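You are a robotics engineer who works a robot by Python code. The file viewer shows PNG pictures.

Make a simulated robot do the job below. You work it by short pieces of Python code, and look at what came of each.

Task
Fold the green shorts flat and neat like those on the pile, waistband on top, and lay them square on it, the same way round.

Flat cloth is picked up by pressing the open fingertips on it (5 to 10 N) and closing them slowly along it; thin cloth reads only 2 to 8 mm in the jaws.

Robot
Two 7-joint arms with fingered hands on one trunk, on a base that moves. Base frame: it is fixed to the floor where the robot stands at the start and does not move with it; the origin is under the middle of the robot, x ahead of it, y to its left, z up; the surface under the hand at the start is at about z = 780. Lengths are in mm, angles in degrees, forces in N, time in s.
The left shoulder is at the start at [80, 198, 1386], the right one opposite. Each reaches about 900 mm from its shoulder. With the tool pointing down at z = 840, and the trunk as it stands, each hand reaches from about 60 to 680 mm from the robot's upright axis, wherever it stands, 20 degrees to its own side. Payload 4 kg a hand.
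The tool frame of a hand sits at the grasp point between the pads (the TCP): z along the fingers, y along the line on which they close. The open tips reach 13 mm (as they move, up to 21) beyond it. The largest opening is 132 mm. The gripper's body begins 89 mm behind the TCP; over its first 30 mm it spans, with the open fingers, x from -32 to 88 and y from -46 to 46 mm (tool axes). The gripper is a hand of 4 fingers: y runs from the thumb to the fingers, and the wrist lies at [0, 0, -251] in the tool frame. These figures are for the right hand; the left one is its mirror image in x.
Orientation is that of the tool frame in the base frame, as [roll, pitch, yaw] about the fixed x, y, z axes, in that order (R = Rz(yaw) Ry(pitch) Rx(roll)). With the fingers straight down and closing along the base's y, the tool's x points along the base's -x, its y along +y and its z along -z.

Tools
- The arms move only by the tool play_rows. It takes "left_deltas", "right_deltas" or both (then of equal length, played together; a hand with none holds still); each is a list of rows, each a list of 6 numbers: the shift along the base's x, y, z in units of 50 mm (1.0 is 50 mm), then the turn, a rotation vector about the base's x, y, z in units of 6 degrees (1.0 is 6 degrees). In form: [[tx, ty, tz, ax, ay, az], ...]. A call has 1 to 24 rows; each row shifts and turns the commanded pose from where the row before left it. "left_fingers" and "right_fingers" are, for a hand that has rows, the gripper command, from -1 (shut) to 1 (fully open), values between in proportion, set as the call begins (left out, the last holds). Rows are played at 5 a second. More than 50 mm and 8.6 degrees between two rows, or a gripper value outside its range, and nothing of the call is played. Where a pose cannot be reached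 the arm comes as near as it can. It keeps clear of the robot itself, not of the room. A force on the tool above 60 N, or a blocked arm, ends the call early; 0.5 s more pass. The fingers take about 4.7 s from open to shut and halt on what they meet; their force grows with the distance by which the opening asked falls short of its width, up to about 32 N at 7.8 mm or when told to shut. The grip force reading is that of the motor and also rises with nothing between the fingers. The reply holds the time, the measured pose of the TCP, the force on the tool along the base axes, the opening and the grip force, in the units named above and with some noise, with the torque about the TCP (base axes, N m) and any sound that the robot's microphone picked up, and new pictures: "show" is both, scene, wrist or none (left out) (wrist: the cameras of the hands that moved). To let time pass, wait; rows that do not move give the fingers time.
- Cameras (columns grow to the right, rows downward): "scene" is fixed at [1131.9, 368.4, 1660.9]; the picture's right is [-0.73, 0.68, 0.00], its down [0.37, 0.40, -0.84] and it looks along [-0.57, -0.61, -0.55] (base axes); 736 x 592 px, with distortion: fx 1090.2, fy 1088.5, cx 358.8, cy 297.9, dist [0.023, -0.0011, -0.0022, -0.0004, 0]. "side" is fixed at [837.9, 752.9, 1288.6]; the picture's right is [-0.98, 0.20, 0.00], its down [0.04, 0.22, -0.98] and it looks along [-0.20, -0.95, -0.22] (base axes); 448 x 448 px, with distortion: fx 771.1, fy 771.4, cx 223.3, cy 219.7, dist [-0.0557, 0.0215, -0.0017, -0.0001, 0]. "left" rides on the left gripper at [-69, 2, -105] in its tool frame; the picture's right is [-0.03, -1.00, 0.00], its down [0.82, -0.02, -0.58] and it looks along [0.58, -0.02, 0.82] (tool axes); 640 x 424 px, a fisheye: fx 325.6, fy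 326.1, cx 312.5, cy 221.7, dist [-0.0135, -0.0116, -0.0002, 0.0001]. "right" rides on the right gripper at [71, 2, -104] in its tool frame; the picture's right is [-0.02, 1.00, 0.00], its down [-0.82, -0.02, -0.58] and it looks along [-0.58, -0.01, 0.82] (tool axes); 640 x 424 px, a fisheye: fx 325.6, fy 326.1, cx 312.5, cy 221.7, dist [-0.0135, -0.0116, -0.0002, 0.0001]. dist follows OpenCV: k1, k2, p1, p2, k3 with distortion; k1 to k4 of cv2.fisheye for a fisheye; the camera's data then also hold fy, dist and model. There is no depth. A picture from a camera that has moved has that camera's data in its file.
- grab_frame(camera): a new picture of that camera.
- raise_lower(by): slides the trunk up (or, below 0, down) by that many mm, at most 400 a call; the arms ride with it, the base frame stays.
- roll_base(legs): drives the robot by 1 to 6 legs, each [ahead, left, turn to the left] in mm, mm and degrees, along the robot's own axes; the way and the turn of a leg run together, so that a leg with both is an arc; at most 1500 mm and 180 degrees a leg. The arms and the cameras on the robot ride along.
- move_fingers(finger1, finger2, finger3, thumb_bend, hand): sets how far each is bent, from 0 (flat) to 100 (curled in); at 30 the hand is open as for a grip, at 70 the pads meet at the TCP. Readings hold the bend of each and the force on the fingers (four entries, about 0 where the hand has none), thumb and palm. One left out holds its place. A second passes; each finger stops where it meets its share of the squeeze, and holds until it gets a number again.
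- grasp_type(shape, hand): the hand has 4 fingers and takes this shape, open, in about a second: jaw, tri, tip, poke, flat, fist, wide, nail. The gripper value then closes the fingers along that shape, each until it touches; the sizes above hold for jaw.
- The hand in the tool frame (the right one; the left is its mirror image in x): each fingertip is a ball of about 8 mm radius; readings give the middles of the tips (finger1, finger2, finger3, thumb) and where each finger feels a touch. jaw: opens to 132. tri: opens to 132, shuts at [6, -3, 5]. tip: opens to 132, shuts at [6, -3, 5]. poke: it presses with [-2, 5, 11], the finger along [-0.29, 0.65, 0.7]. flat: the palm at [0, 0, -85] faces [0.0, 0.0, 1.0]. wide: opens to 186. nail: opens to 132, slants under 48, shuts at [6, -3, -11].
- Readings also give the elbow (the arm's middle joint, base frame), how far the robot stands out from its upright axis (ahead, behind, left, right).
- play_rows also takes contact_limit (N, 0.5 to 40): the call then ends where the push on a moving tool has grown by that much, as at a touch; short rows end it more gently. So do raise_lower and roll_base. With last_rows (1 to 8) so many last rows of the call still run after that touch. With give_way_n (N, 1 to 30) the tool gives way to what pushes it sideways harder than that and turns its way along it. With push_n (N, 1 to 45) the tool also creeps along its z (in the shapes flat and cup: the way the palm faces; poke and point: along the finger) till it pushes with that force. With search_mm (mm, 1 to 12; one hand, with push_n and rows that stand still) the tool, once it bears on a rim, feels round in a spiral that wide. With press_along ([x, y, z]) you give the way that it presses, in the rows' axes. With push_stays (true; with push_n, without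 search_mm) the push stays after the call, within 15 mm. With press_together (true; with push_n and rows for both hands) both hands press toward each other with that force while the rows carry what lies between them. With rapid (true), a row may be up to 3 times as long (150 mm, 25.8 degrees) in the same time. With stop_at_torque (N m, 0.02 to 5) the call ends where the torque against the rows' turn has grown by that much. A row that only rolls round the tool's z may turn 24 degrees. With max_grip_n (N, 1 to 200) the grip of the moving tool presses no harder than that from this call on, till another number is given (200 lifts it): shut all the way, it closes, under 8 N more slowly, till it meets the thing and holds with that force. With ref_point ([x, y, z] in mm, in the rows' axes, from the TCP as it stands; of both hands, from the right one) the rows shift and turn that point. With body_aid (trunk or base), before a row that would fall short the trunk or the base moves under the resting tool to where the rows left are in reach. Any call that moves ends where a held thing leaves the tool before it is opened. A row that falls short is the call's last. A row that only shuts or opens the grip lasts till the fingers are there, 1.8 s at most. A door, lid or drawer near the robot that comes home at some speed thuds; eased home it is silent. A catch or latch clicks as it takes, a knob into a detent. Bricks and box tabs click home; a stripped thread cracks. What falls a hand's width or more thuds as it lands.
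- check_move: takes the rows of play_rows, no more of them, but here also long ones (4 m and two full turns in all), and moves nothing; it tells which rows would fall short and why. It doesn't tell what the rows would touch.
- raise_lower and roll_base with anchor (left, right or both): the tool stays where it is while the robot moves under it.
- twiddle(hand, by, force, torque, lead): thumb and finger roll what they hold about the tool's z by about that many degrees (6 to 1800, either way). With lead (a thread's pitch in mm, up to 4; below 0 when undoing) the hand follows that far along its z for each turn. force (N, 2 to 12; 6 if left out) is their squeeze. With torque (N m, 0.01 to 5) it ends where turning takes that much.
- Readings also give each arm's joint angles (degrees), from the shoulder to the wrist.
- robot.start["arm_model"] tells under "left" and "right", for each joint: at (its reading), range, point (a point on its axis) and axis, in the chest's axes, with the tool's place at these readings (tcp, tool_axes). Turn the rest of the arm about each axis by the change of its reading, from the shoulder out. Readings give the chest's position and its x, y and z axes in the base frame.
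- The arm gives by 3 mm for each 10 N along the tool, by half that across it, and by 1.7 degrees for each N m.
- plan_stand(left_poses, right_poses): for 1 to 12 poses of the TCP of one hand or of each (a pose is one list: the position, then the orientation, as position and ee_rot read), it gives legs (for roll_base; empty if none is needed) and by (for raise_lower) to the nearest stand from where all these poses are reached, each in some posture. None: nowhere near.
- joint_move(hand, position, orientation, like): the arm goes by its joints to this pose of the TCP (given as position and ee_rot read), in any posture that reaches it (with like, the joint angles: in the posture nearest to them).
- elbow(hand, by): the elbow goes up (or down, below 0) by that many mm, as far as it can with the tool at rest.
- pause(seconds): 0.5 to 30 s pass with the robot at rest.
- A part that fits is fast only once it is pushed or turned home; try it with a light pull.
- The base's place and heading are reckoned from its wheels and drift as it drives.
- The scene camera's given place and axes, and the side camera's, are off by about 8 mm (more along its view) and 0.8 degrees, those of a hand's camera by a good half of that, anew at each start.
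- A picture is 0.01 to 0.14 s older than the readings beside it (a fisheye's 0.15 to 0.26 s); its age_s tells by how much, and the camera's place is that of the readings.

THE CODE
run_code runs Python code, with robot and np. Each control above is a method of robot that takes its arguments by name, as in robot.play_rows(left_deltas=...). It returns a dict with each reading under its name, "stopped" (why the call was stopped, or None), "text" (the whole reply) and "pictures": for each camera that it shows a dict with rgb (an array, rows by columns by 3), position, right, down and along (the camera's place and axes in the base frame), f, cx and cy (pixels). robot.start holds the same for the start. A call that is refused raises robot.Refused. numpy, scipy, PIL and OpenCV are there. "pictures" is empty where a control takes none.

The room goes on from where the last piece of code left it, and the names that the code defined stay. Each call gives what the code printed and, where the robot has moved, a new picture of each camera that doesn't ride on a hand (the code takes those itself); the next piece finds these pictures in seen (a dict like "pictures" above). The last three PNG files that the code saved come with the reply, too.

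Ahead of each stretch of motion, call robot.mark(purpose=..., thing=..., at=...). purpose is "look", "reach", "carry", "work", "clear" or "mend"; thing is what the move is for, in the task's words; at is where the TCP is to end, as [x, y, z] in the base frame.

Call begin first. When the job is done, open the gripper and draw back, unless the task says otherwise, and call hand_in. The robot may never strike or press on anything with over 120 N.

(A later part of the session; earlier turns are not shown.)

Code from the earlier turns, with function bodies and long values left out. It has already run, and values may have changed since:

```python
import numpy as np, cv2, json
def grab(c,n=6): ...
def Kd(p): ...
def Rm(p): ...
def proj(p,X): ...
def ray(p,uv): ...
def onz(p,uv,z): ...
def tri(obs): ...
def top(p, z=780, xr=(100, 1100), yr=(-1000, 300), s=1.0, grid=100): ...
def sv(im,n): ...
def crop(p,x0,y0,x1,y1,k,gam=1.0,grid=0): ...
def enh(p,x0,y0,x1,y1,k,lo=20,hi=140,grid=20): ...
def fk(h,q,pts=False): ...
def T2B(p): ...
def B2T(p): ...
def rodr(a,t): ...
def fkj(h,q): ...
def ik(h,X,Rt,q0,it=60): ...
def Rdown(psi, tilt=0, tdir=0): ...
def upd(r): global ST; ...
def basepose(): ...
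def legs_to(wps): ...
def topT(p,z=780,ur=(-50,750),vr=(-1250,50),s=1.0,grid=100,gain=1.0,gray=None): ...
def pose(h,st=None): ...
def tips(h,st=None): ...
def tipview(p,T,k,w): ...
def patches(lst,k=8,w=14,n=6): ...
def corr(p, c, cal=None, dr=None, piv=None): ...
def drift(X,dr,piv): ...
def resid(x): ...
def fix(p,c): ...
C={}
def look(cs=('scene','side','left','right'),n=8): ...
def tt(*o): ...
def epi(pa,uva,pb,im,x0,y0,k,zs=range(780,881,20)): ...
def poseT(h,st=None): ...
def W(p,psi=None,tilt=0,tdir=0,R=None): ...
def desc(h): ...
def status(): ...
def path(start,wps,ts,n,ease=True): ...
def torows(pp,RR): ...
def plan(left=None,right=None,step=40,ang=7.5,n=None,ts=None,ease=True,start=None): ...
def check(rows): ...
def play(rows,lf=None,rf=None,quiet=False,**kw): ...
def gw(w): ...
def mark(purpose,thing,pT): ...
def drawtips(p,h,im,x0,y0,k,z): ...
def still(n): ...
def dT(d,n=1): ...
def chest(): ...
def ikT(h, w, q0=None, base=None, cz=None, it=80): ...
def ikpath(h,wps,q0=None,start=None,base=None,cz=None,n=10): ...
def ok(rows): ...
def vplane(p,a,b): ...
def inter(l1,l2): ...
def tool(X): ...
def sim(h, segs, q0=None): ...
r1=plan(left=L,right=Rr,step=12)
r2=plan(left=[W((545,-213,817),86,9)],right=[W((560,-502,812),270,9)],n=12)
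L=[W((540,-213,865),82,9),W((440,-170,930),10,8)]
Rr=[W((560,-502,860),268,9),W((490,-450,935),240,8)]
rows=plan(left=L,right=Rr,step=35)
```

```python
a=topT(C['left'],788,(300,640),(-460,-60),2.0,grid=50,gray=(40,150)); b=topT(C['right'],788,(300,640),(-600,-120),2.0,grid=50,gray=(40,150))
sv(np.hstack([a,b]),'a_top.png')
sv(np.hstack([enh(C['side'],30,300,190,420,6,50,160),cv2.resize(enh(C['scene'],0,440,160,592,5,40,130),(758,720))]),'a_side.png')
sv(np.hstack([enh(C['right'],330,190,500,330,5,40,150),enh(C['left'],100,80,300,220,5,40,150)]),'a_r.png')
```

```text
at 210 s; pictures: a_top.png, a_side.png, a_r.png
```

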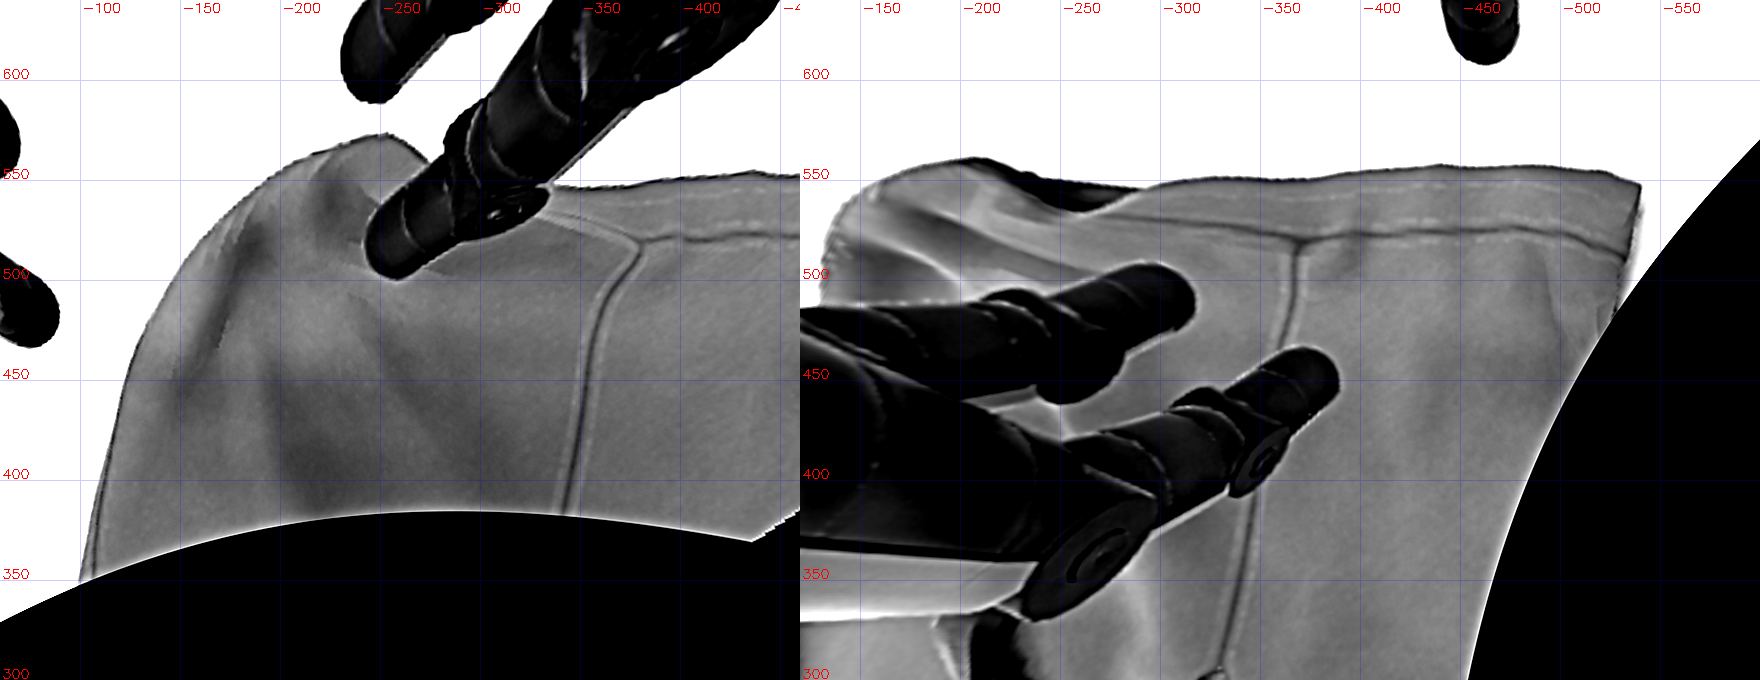

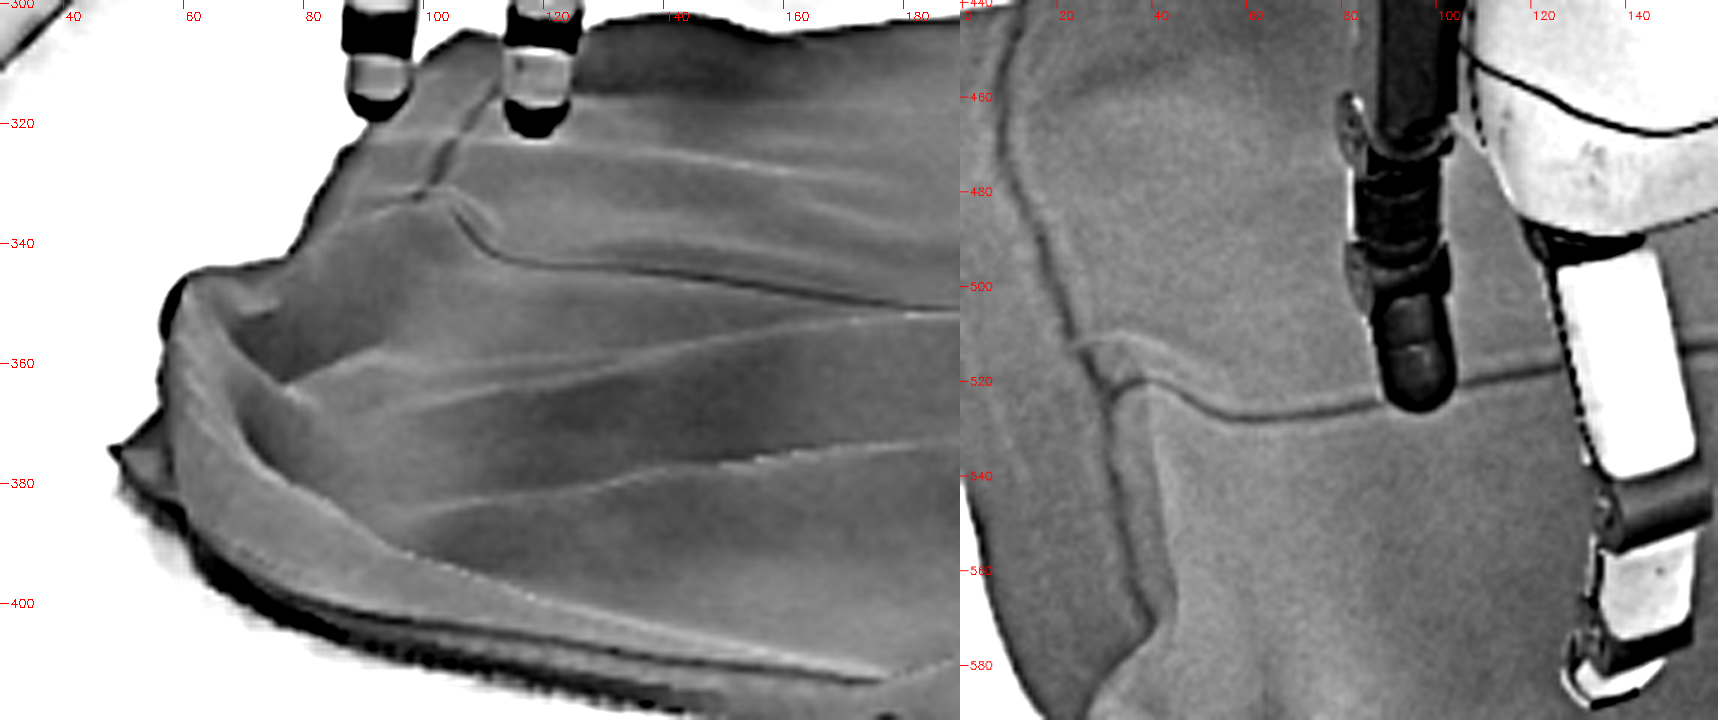

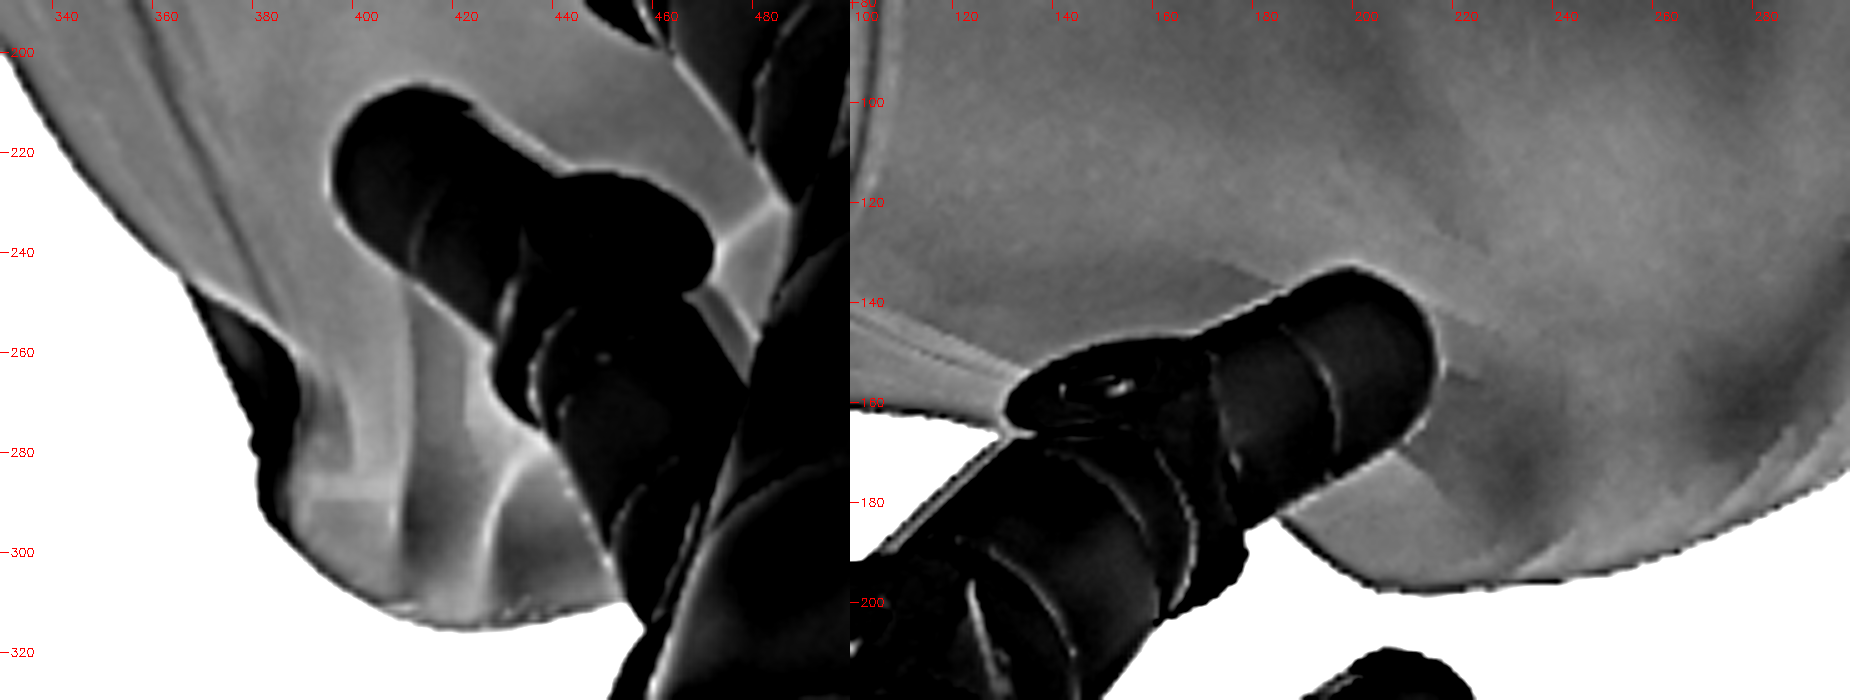

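```python
def chk(h,w,base,cz,q0=None):
    q,e,a=ikT(h,w,q0,base,cz,150); return q.round().astype(int).tolist(),round(float(e),1),round(float(a),1)
for base in [(-86,-352,0.5),(-70,-430,20),(-60,-380,10)]:
  for cz in (1420,1360,1300):
    print(base,cz)
    print('  R pinch',chk('right',W((545,-225,805),285,5,20),base,cz),' R out',chk('right',W((545,-170,830),341,10,20),base,cz))
    print('  L pinch',chk('left',W((195,-90,797),-12),base,cz),' L top',chk('left',W((150,-150,1050),-6,20,40),base,cz))
for base in [(-60,-680,10),(-75,-730,20)]:
  for cz in (1420,1360,1300):
    print(base,cz)
    print('  R end',chk('right',W((512,-527,805),367,5,20),base,cz),' L top',chk('left',W((135,-400,1060),0,25,60),base,cz),' L end',chk('left',W((111,-578,810),7,20,90),base,cz))
print([ (j['range']) for j in robot.start['arm_model']['left']['joints']] if 'joints' in robot.start['arm_model']['left'] else robot.start['arm_model']['left'])
```

```text
(-86, -352, 0.5) 1420
  R pinch ([-30, 122, -24, 4, 137, 123, -27], 541.7, 2.1)  R out ([-28, 122, -24, 4, 162, 107, -77], 533.1, 17.7)
  L pinch ([17, -20, -4, 112, 146, 107, 27], 0.2, 0.0)  L top ([-30, -56, 32, 145, 99, 149, 43], 0.2, 0.0)
(-86, -352, 0.5) 1360
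  R pinch ([-30, 103, -24, 4, 162, 42, 7], 393.0, 42.2)  R out ([-35, 102, -24, 4, 162, 41, -43], 347.2, 37.3)
  L pinch ([17, -23, 2, 120, 137, 123, 18], 0.1, 0.0)  L top ([-27, -64, 49, 144, 87, 162, 26], 8.8, 1.5)
(-86, -352, 0.5) 1300
  R pinch ([-30, 64, -9, 24, 154, 87, -9], 15.1, 1.0)  R out ([-35, 82, -17, 4, 160, 65, -51], 21.4, 3.9)
  L pinch ([17, -27, 11, 126, 124, 142, 5], 0.0, 0.0)  L top ([-17, -64, 54, 145, 89, 162, 17], 43.2, 5.2)
(-70, -430, 20) 1420
  R pinch ([-18, 79, -22, 7, 162, 50, 12], 146.8, 16.8)  R out ([-23, 94, -24, 4, 162, 27, -29], 363.2, 42.3)
  L pinch ([6, -8, -3, 101, 144, 110, 16], 0.0, 0.0)  L top ([-16, -37, 23, 145, 105, 151, 10], 0.3, 0.0)
(-70, -430, 20) 1360
  R pinch ([-18, 60, -11, 22, 157, 77, 2], 3.3, 0.3)  R out ([-23, 61, -10, 23, 155, 76, -48], 7.5, 0.4)
  L pinch ([6, -11, 3, 109, 135, 126, 7], 0.0, 0.0)  L top ([-16, -55, 57, 132, 95, 162, 0], 0.0, 0.0)
(-70, -430, 20) 1300
  R pinch ([-18, 42, 15, 28, 149, 97, -6], 0.1, 0.0)  R out ([-23, 48, 15, 22, 149, 90, -54], 0.2, 0.0)
  L pinch ([6, -14, 13, 113, 121, 146, -7], 0.0, 0.0)  L top ([-14, -64, 73, 129, 95, 162, -2], 16.3, 2.9)
(-60, -380, 10) 1420
  R pinch ([-25, 59, -13, 17, 161, 68, 2], 31.7, 1.5)  R out ([-30, 56, -9, 27, 157, 70, -49], 45.4, 4.8)
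  L pinch ([11, -18, -4, 110, 145, 108, 23], 0.1, 0.0)  L top ([-29, -56, 32, 145, 106, 142, 39], 0.3, 0.0)
(-60, -380, 10) 1360
  R pinch ([-25, 63, -13, 17, 158, 74, 0], 2.4, 0.3)  R out ([-30, 67, -14, 15, 157, 69, -49], 3.9, 0.3)
  L pinch ([11, -21, 3, 118, 137, 124, 14], 0.0, 0.0)  L top ([-28, -64, 52, 143, 88, 162, 19], 2.5, 0.4)
(-60, -380, 10) 1300
  R pinch ([-25, 42, 16, 28, 149, 97, -10], 0.0, 0.0)  R out ([-30, 45, 17, 24, 150, 91, -58], 0.1, 0.0)
  L pinch ([11, -25, 11, 123, 124, 143, 1], 0.0, 0.0)  L top ([-19, -64, 56, 145, 91, 162, 10], 34.7, 4.7)
(-60, -680, 10) 1420
  R end ([-27, 54, -11, 22, 159, 70, -79], 9.5, 0.4)  L top ([-22, -59, 34, 145, 98, 143, 35], 0.3, 0.0)  L end ([-67, -16, -5, 109, 120, 133, 103], 0.0, 0.0)
(-60, -680, 10) 1360
  R end ([-27, 36, 17, 25, 153, 87, -86], 0.1, 0.0)  L top ([-20, -64, 49, 145, 81, 162, 12], 5.3, 0.8)  L end ([-67, -21, 3, 117, 101, 156, 83], 0.0, 0.0)
(-60, -680, 10) 1300
  R end ([-27, 28, 31, 30, 147, 102, -92], 0.0, 0.0)  L top ([-8, -64, 57, 145, 84, 162, 1], 38.4, 4.0)  L end ([-67, -49, 54, 95, 97, 160, 79], 0.3, 0.0)
(-75, -730, 20) 1420
  R end ([-20, 72, -22, 4, 162, 53, -70], 31.1, 4.8)  L top ([-11, -36, 24, 144, 97, 150, 7], 0.0, 0.0)  L end ([-60, -16, -4, 109, 120, 127, 90], 0.3, 0.0)
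(-75, -730, 20) 1360
  R end ([-20, 39, 14, 23, 153, 86, -82], 0.0, 0.0)  L top ([-11, -54, 58, 131, 86, 161, -4], 0.0, 0.0)  L end ([-60, -20, 3, 117, 105, 146, 74], 0.1, 0.0)
(-75, -730, 20) 1300
  R end ([-20, 30, 29, 29, 147, 100, -88], 0.1, 0.0)  L top ([-9, -64, 76, 127, 86, 162, -7], 13.0, 2.1)  L end ([-60, -40, 40, 105, 93, 159, 61], 0.0, 0.0)
{'at': [-26.07, 16.45, 68.51, 23.38, 126.92, 138.77, -116.97], 'range': [[-107.0, 107.0], [-66.0, 124.0], [-26.0, 95.0], [2.0, 147.0], [-164.0, 164.0], [-164.0, 164.0], [-172.0, 172.0]], 'point': [[77.1, 199.0, 100.1], [77.3, 198.9, 0.1], [120.3, 177.9, -160.9], [273.4, 103.0, -139.4], [366.9, 57.3, -142.6], [543.6, -29.2, -76.9], [543.8, -29.3, -146.9]], 'axis': [[-0.0019, 0.001, 1.0], [-0.4394, -0.8983, 0.0], [-0.4394, -0.8983, 0.0], [-0.4394, -0.8983, 0.0], [-0.8521, 0.4168, -0.3167], [-0.3945, 0.7721, 0.4982], [-0.0029, 0.001, 1.0]], 'slides': [False, False, False, False, False, False, False], 'tcp': [544.4, -29.5, -328.3], 'tool_axes': [[-1.0, -0.0003, -0.0029], [-0.0003, 1.0, -0.001], [0.0029, -0.001, -1.0]]}
at 210 s; pictures: none, as the robot has not moved
```

```python
mark('reach','green shorts',(530,-250,930))
lg=legs_to([(-64,-428,18)]); print(lg)
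r=upd(robot.roll_base(legs=lg)); status()
print(r['text'][-400:])
look(n=6)
sv(np.vstack([crop(C['left'],0,0,640,424,1.5,0.7),crop(C['right'],0,0,640,424,1.5,0.7)]),'a_w.png')
```

```text
[[9.940657137513481, -78.91565213991471, 17.5]]
t 211.7 stopped None base [ -66. -431.] 17.6 chest z 1420.3
left T[384.1, -98.5, 929.8] x=[0.88, 0.46, 0.14] z=[0.14, 0.04, -0.99] w=69.8 gf=0.0 F=[0.4, 0.4, -0.5] ff=[0.0, 0.0, 0.1, 0.0, 0.1, 0.1] q=[-2, 12, 4, 96, 133, 129, 56]
right T[515.5, -349.6, 934.6] x=[-0.22, -0.97, -0.07] z=[0.14, 0.04, -0.99] w=70.1 gf=0.0 F=[-0.2, 0.8, -0.7] ff=[0.1, 0.0, 0.1, 0.0, 0.0, 0.0] q=[-12, 7, 38, 57, 140, 115, 4]
5.4], [-17.2, -43.5, 4.8], [18.2, -42.7, 4.7]]
right_joint angles: [-12.1, 6.8, 37.5, 57.3, 140.2, 114.7, 4.3]
right_elbow: [467.0, -553.0, 1159.0]
trunk travel left (down, up): [-830.0, 10.0]
robot x, y, heading: [226.1, -391.1, 0.0]
stands out: [650.0, 280.0, 280.0, 280.0]
chest position: [230.8, -390.8, 1420.3]
chest axes: [[1.0, 0.0024, -0.0026], [-0.0024, 1.0, 0.0007], [0.0026, -0.0007, 1.0]]
at 212 s; pictures: scene, side, a_w.png
```

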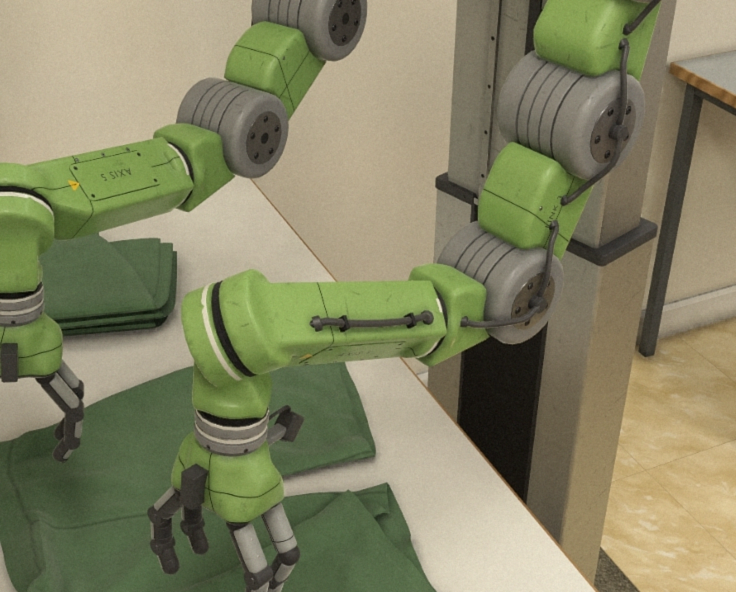

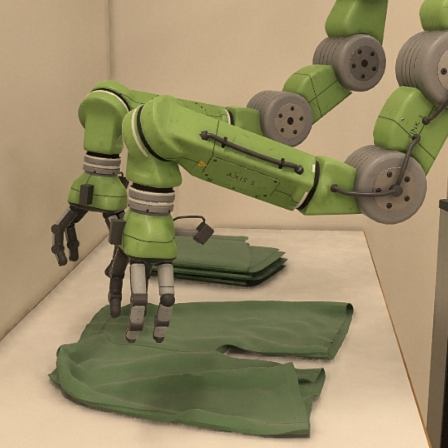

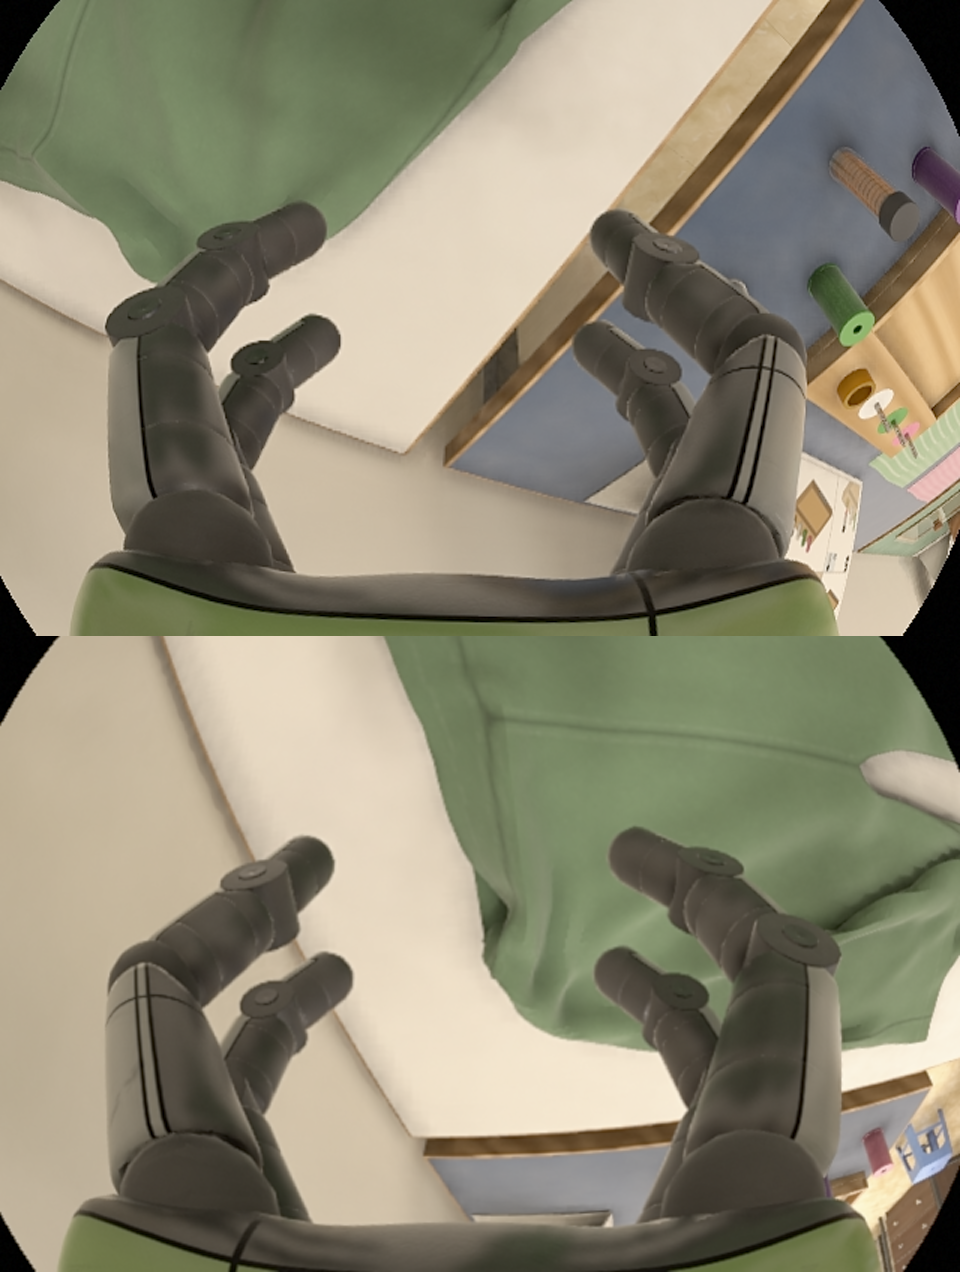

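```python
V1={c:C[c] for c in C}
L=[W((195,-88,965),-8,0)]
Rr=[W((548,-228,975),285,6,18)]
rows=plan(left=L,right=Rr,step=32); ok(rows)
mark('reach','green shorts',(548,-228,900))
play(rows,quiet=True)
upd(robot.raise_lower(by=-70)); status()
look(n=8)
sv(np.vstack([crop(C['left'],0,0,640,424,1.5,0.7),crop(C['right'],0,0,640,424,1.5,0.7)]),'a_w.png')
```

```text
7 rows; every row is in reach
left joints allow a turn about the tool's z of: [70.0, -190.0]
right joints allow a turn about the tool's z of: [180.0, -160.0]
t 215.4 stopped None base [ -66. -431.] 17.6 chest z 1351.7
left T[194.6, -86.7, 895.8] x=[0.99, -0.14, -0.0] z=[-0.0, -0.0, -1.0] w=69.8 gf=0.1 F=[0.6, 0.3, -0.7] ff=[0.1, 0.0, 0.0, 0.1, 0.1, 0.0] q=[10, -25, 32, 110, 106, 163, -20]
right T[547.8, -228.0, 905.7] x=[0.26, -0.97, -0.0] z=[0.1, 0.03, -0.99] w=70.1 gf=0.1 F=[-0.7, -0.4, -0.6] ff=[0.0, 0.1, 0.1, 0.0, 0.0, 0.0] q=[-21, 38, 22, 35, 143, 109, -12]
at 215 s; pictures: scene, side, a_w.png
```

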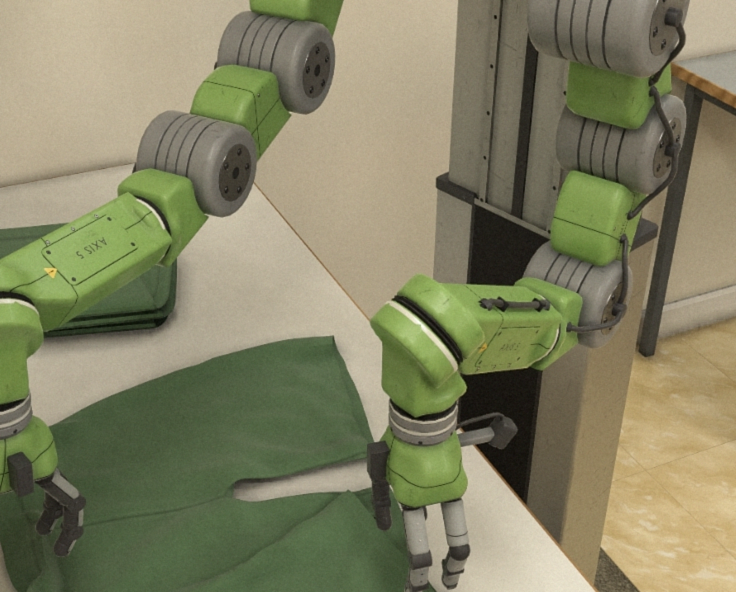

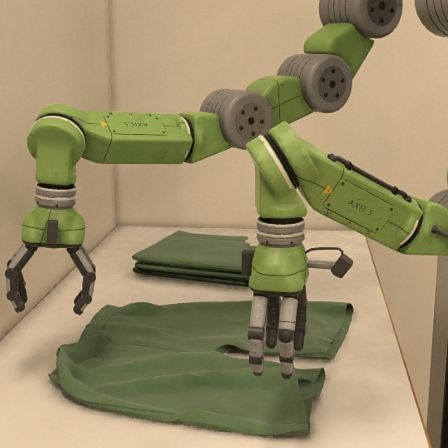

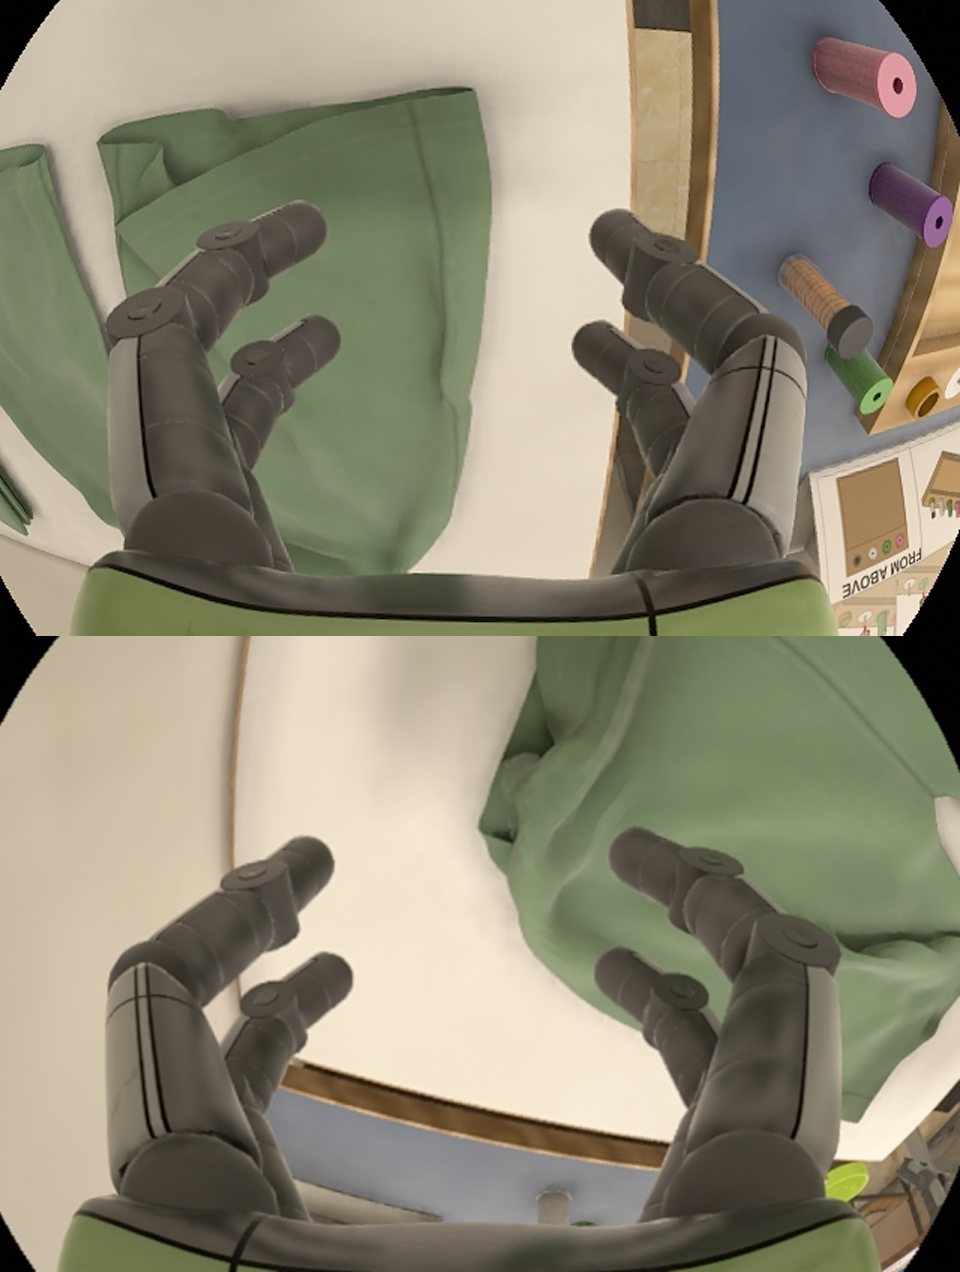

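```python
V2={c:C[c] for c in C}
sv(np.hstack([enh(C['right'],300,0,460,240,5,25,125),enh(V1['right'],290,100,450,340,5,25,135)]),'a_r.png')
a=topT(C['left'],788,(100,450),(-360,20),2.2,grid=50,gray=(40,160))
sv(a,'a_top.png')
sv(enh(C['side'],40,335,130,415,10,50,150),'a_side.png')
```

```text
at 215 s; pictures: a_r.png, a_top.png, a_side.png
```

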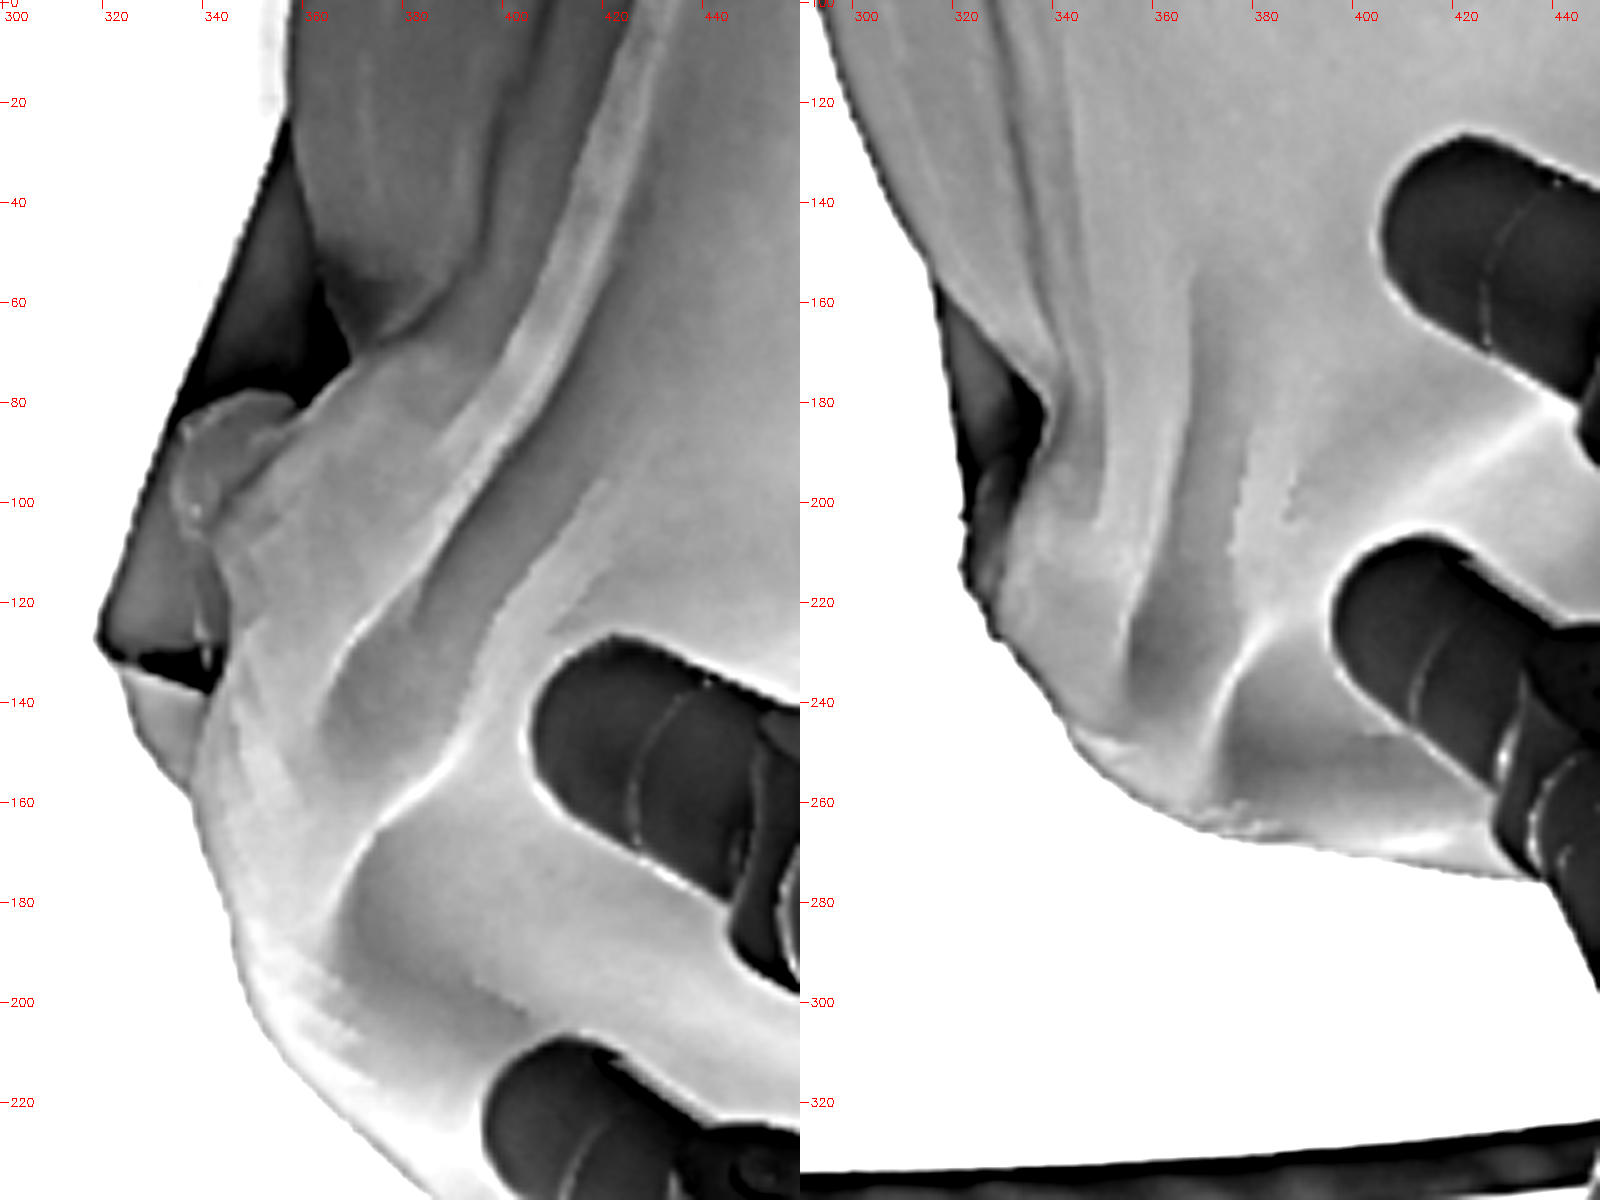

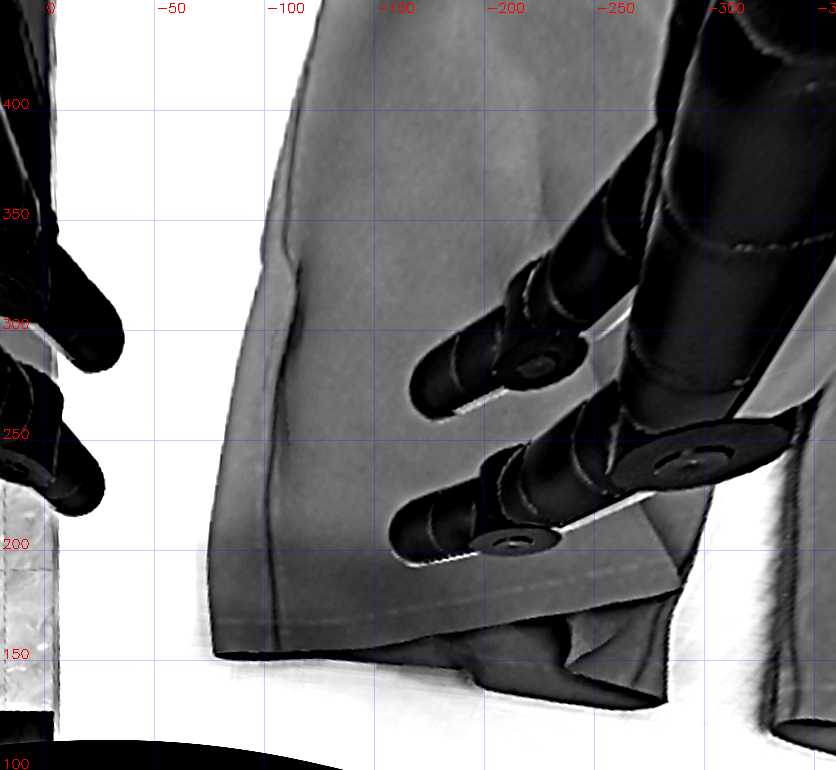

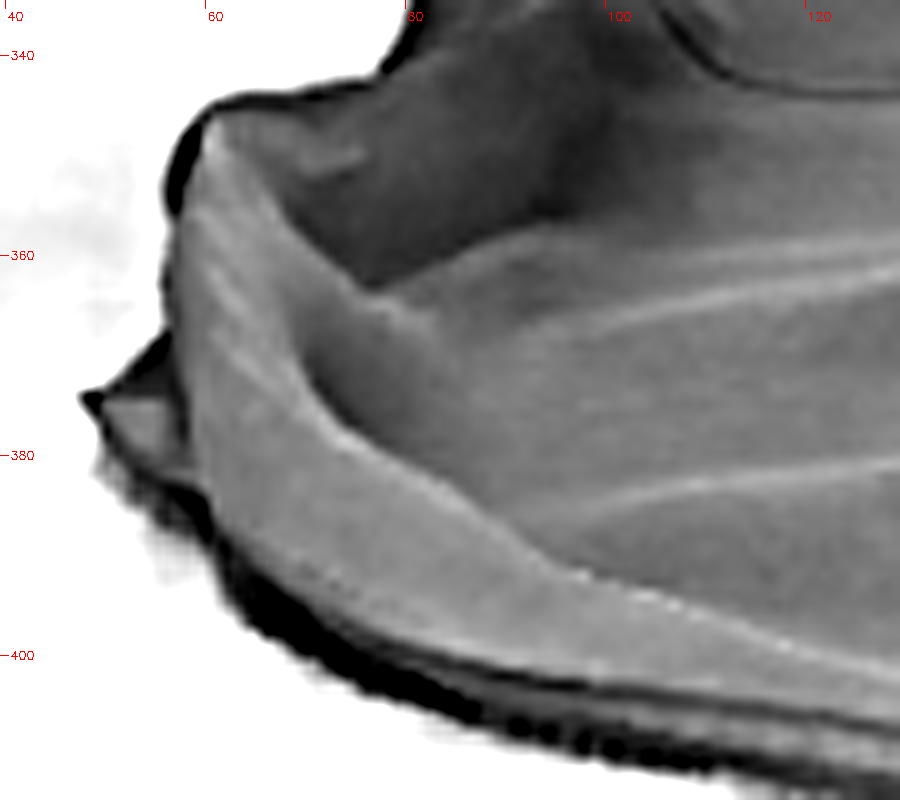

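```python
rows=plan(left=[W((190,-86,812),-4,2,-90)],step=25); ok(rows)
mark('reach','green shorts',(190,-86,797))
play(rows,quiet=True)
play({'left':still(7)},push_n=7)
print(B2T(tips('left')).round(0))
look(['left'],2); a=crop(C['left'],0,0,640,424,1.3,0.7)
play({'left':still(14)},lf=-1,push_n=7)
print(B2T(tips('left')).round(0))
look(['left'],3); sv(np.vstack([a,crop(C['left'],0,0,640,424,1.3,0.7)]),'a_w.png')
```

```text
4 rows; every row is in reach
left joints allow a turn about the tool's z of: [180.0, -160.0]
left joints allow a turn about the tool's z of: [180.0, -160.0]
t 218.3 stopped None base [ -66. -431.] 17.6 chest z 1351.8
left T[190.4, -86.2, 795.4] x=[1.0, -0.07, 0.0] z=[-0.0, -0.03, -1.0] w=69.7 gf=0.0 F=[0.3, -0.2, 3.8] ff=[0.0, 0.1, 1.9, 0.0, 0.0, 0.0] q=[12, -14, 5, 111, 135, 130, 10]
right T[547.9, -228.1, 905.3] x=[0.26, -0.97, -0.0] z=[0.09, 0.03, -1.0] w=70.1 gf=0.0 F=[-0.7, -0.3, -0.5] ff=[0.0, 0.0, 0.1, 0.0, 0.0, 0.0] q=[-21, 38, 22, 35, 143, 109, -12]
[[ 169. -128.  792.]
 [ 205. -130.  792.]
 [ 212.  -45.  789.]
 [ 175.  -42.  789.]]
left joints allow a turn about the tool's z of: [180.0, -160.0]
t 224.8 stopped None base [ -66. -431.] 17.6 chest z 1351.8
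left T[190.7, -86.6, 795.4] x=[1.0, -0.07, 0.01] z=[0.0, -0.03, -1.0] w=0.0 gf=32.3 F=[2.3, 2.6, 6.8] ff=[0.0, 0.0, 0.0, 0.1, 0.0, 0.0] q=[12, -14, 5, 111, 135, 129, 10]
right T[547.7, -228.4, 905.4] x=[0.26, -0.97, -0.0] z=[0.1, 0.03, -0.99] w=70.1 gf=0.1 F=[-0.8, -0.4, -0.5] ff=[0.0, 0.0, 0.0, 0.0, 0.0, 0.0] q=[-21, 38, 22, 35, 143, 109, -12]
[[ 172.  -98.  793.]
 [ 208. -100.  792.]
 [ 208.  -85.  792.]
 [ 173.  -84.  791.]]
at 225 s; pictures: scene, side, a_w.png
```

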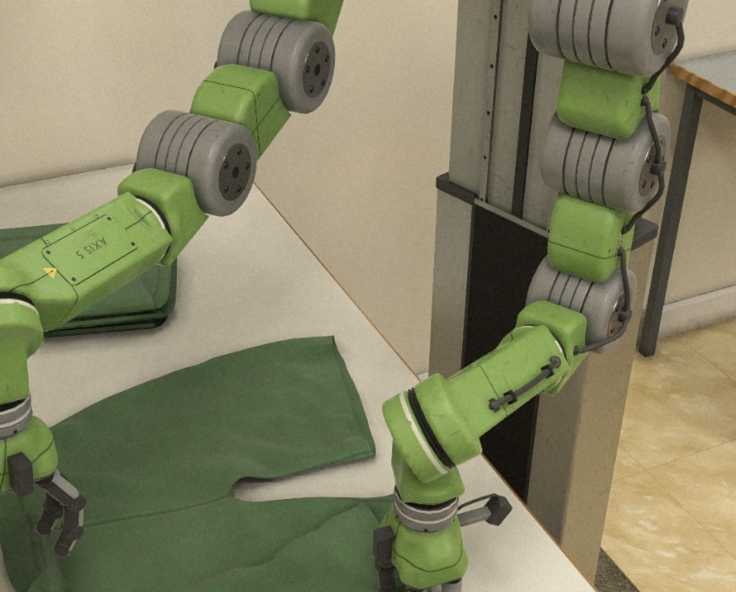

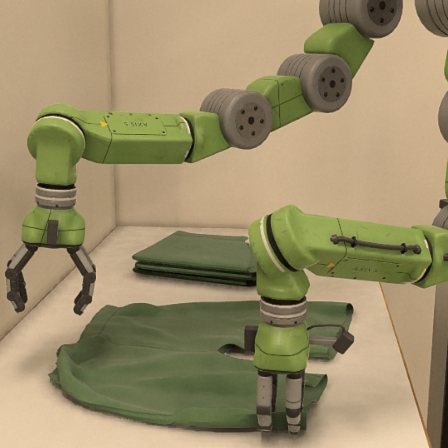

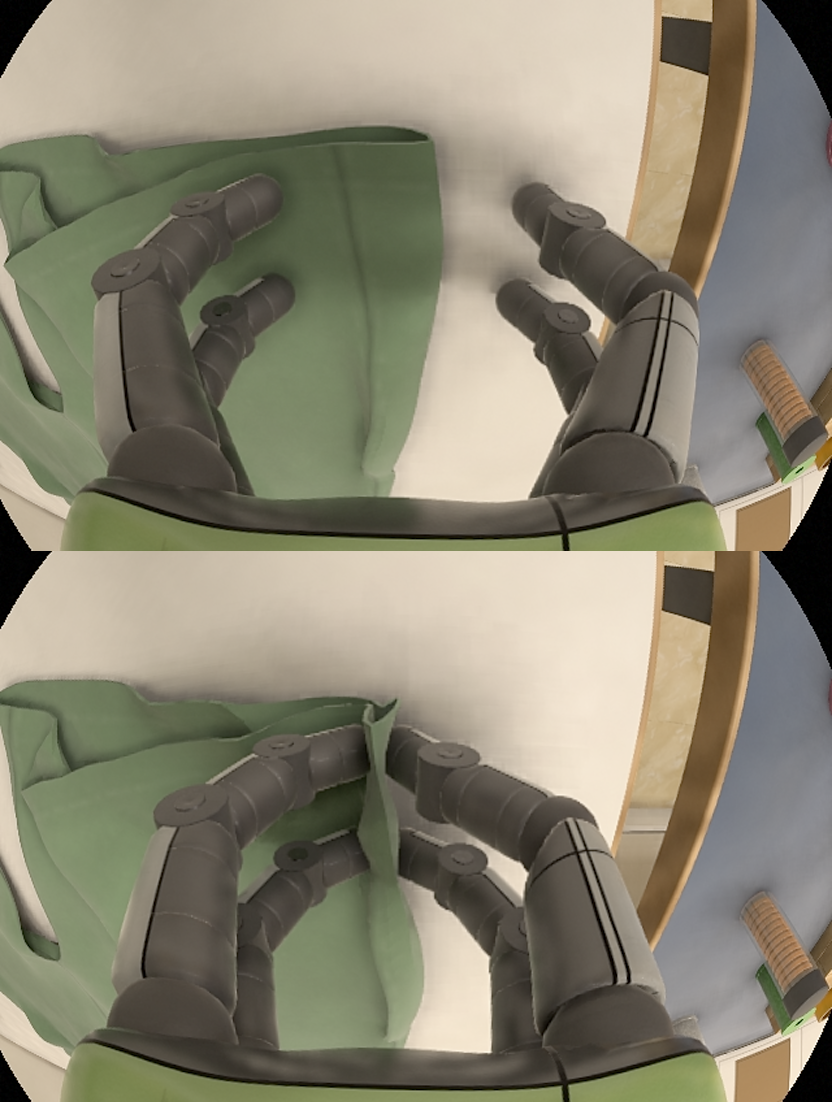

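```python
rows=plan(left=[W((186,-84,808),-5,0),W((148,-60,812),-13,0)],step=10); ok(rows)
mark('work','green shorts',(148,-60,812))
play(rows)
look(n=6)
sv(np.vstack([crop(C['left'],0,0,640,424,1.5,0.7),crop(C['right'],0,0,640,424,1.5,0.7)]),'a_w.png')
```

```text
7 rows; every row is in reach
left joints allow a turn about the tool's z of: [160.0, -180.0]
t 226.6 stopped None base [ -66. -431.] 17.6 chest z 1351.7
left T[147.4, -60.6, 809.3] x=[0.97, -0.23, -0.0] z=[-0.0, -0.0, -1.0] w=0.0 gf=32.2 F=[2.3, -0.6, -0.6] ff=[0.0, 0.0, 0.0, 0.1, 0.1, 0.0] q=[21, -20, 8, 116, 132, 131, -10]
right T[547.9, -228.1, 905.2] x=[0.26, -0.97, -0.0] z=[0.09, 0.03, -1.0] w=70.1 gf=0.0 F=[-1.2, 0.2, -0.6] ff=[0.0, 0.1, 0.1, 0.0, 0.1, 0.0] q=[-21, 38, 22, 35, 143, 109, -12]
at 227 s; pictures: scene, side, a_w.png
```

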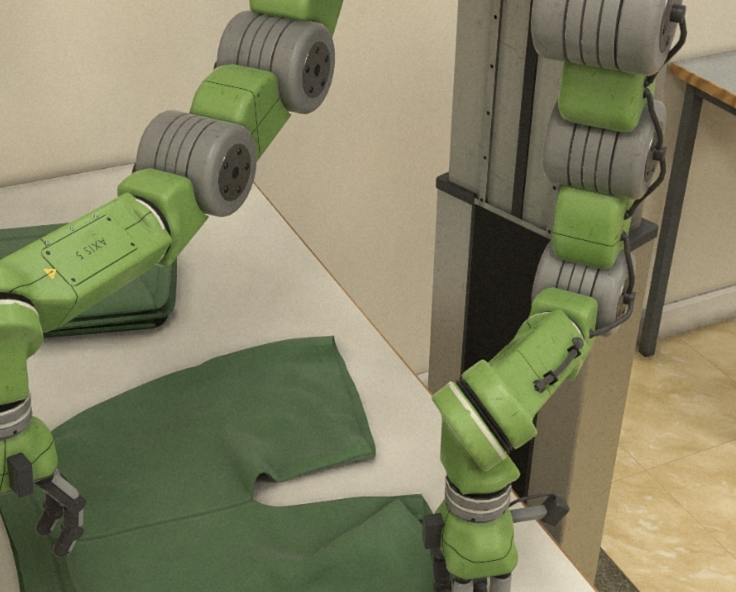

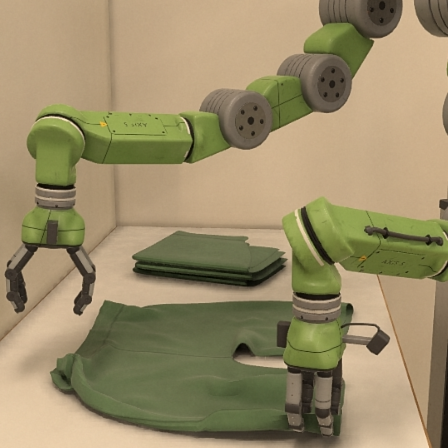

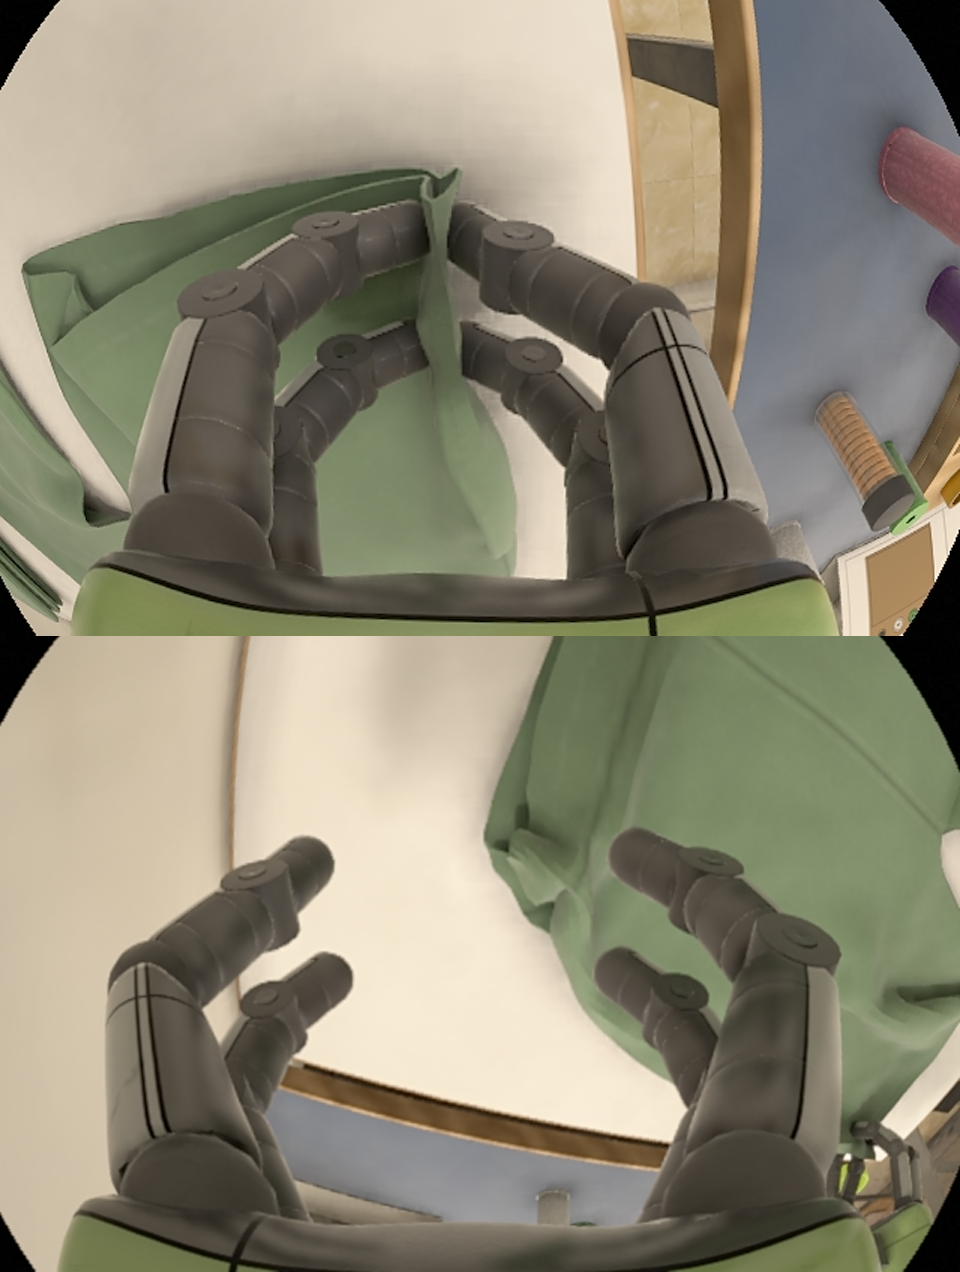

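```python
V3={c:C[c] for c in C}
sv(np.hstack([enh(C['right'],300,60,440,260,6,25,135),cv2.resize(enh(C['side'],40,335,130,425,10,50,150),(1200,1200))[:, :900]]),'a_r.png')
a=topT(C['right'],792,(380,620),(-400,-80),2.5,grid=50,gray=(30,140)); b=topT(C['scene'],785,(0,620),(-700,-80),600/620,grid=100,gray=(40,140))
sv(np.hstack([a,b[:a.shape[0]]]),'a_top.png')
```

```text
at 227 s; pictures: a_r.png, a_top.png
```

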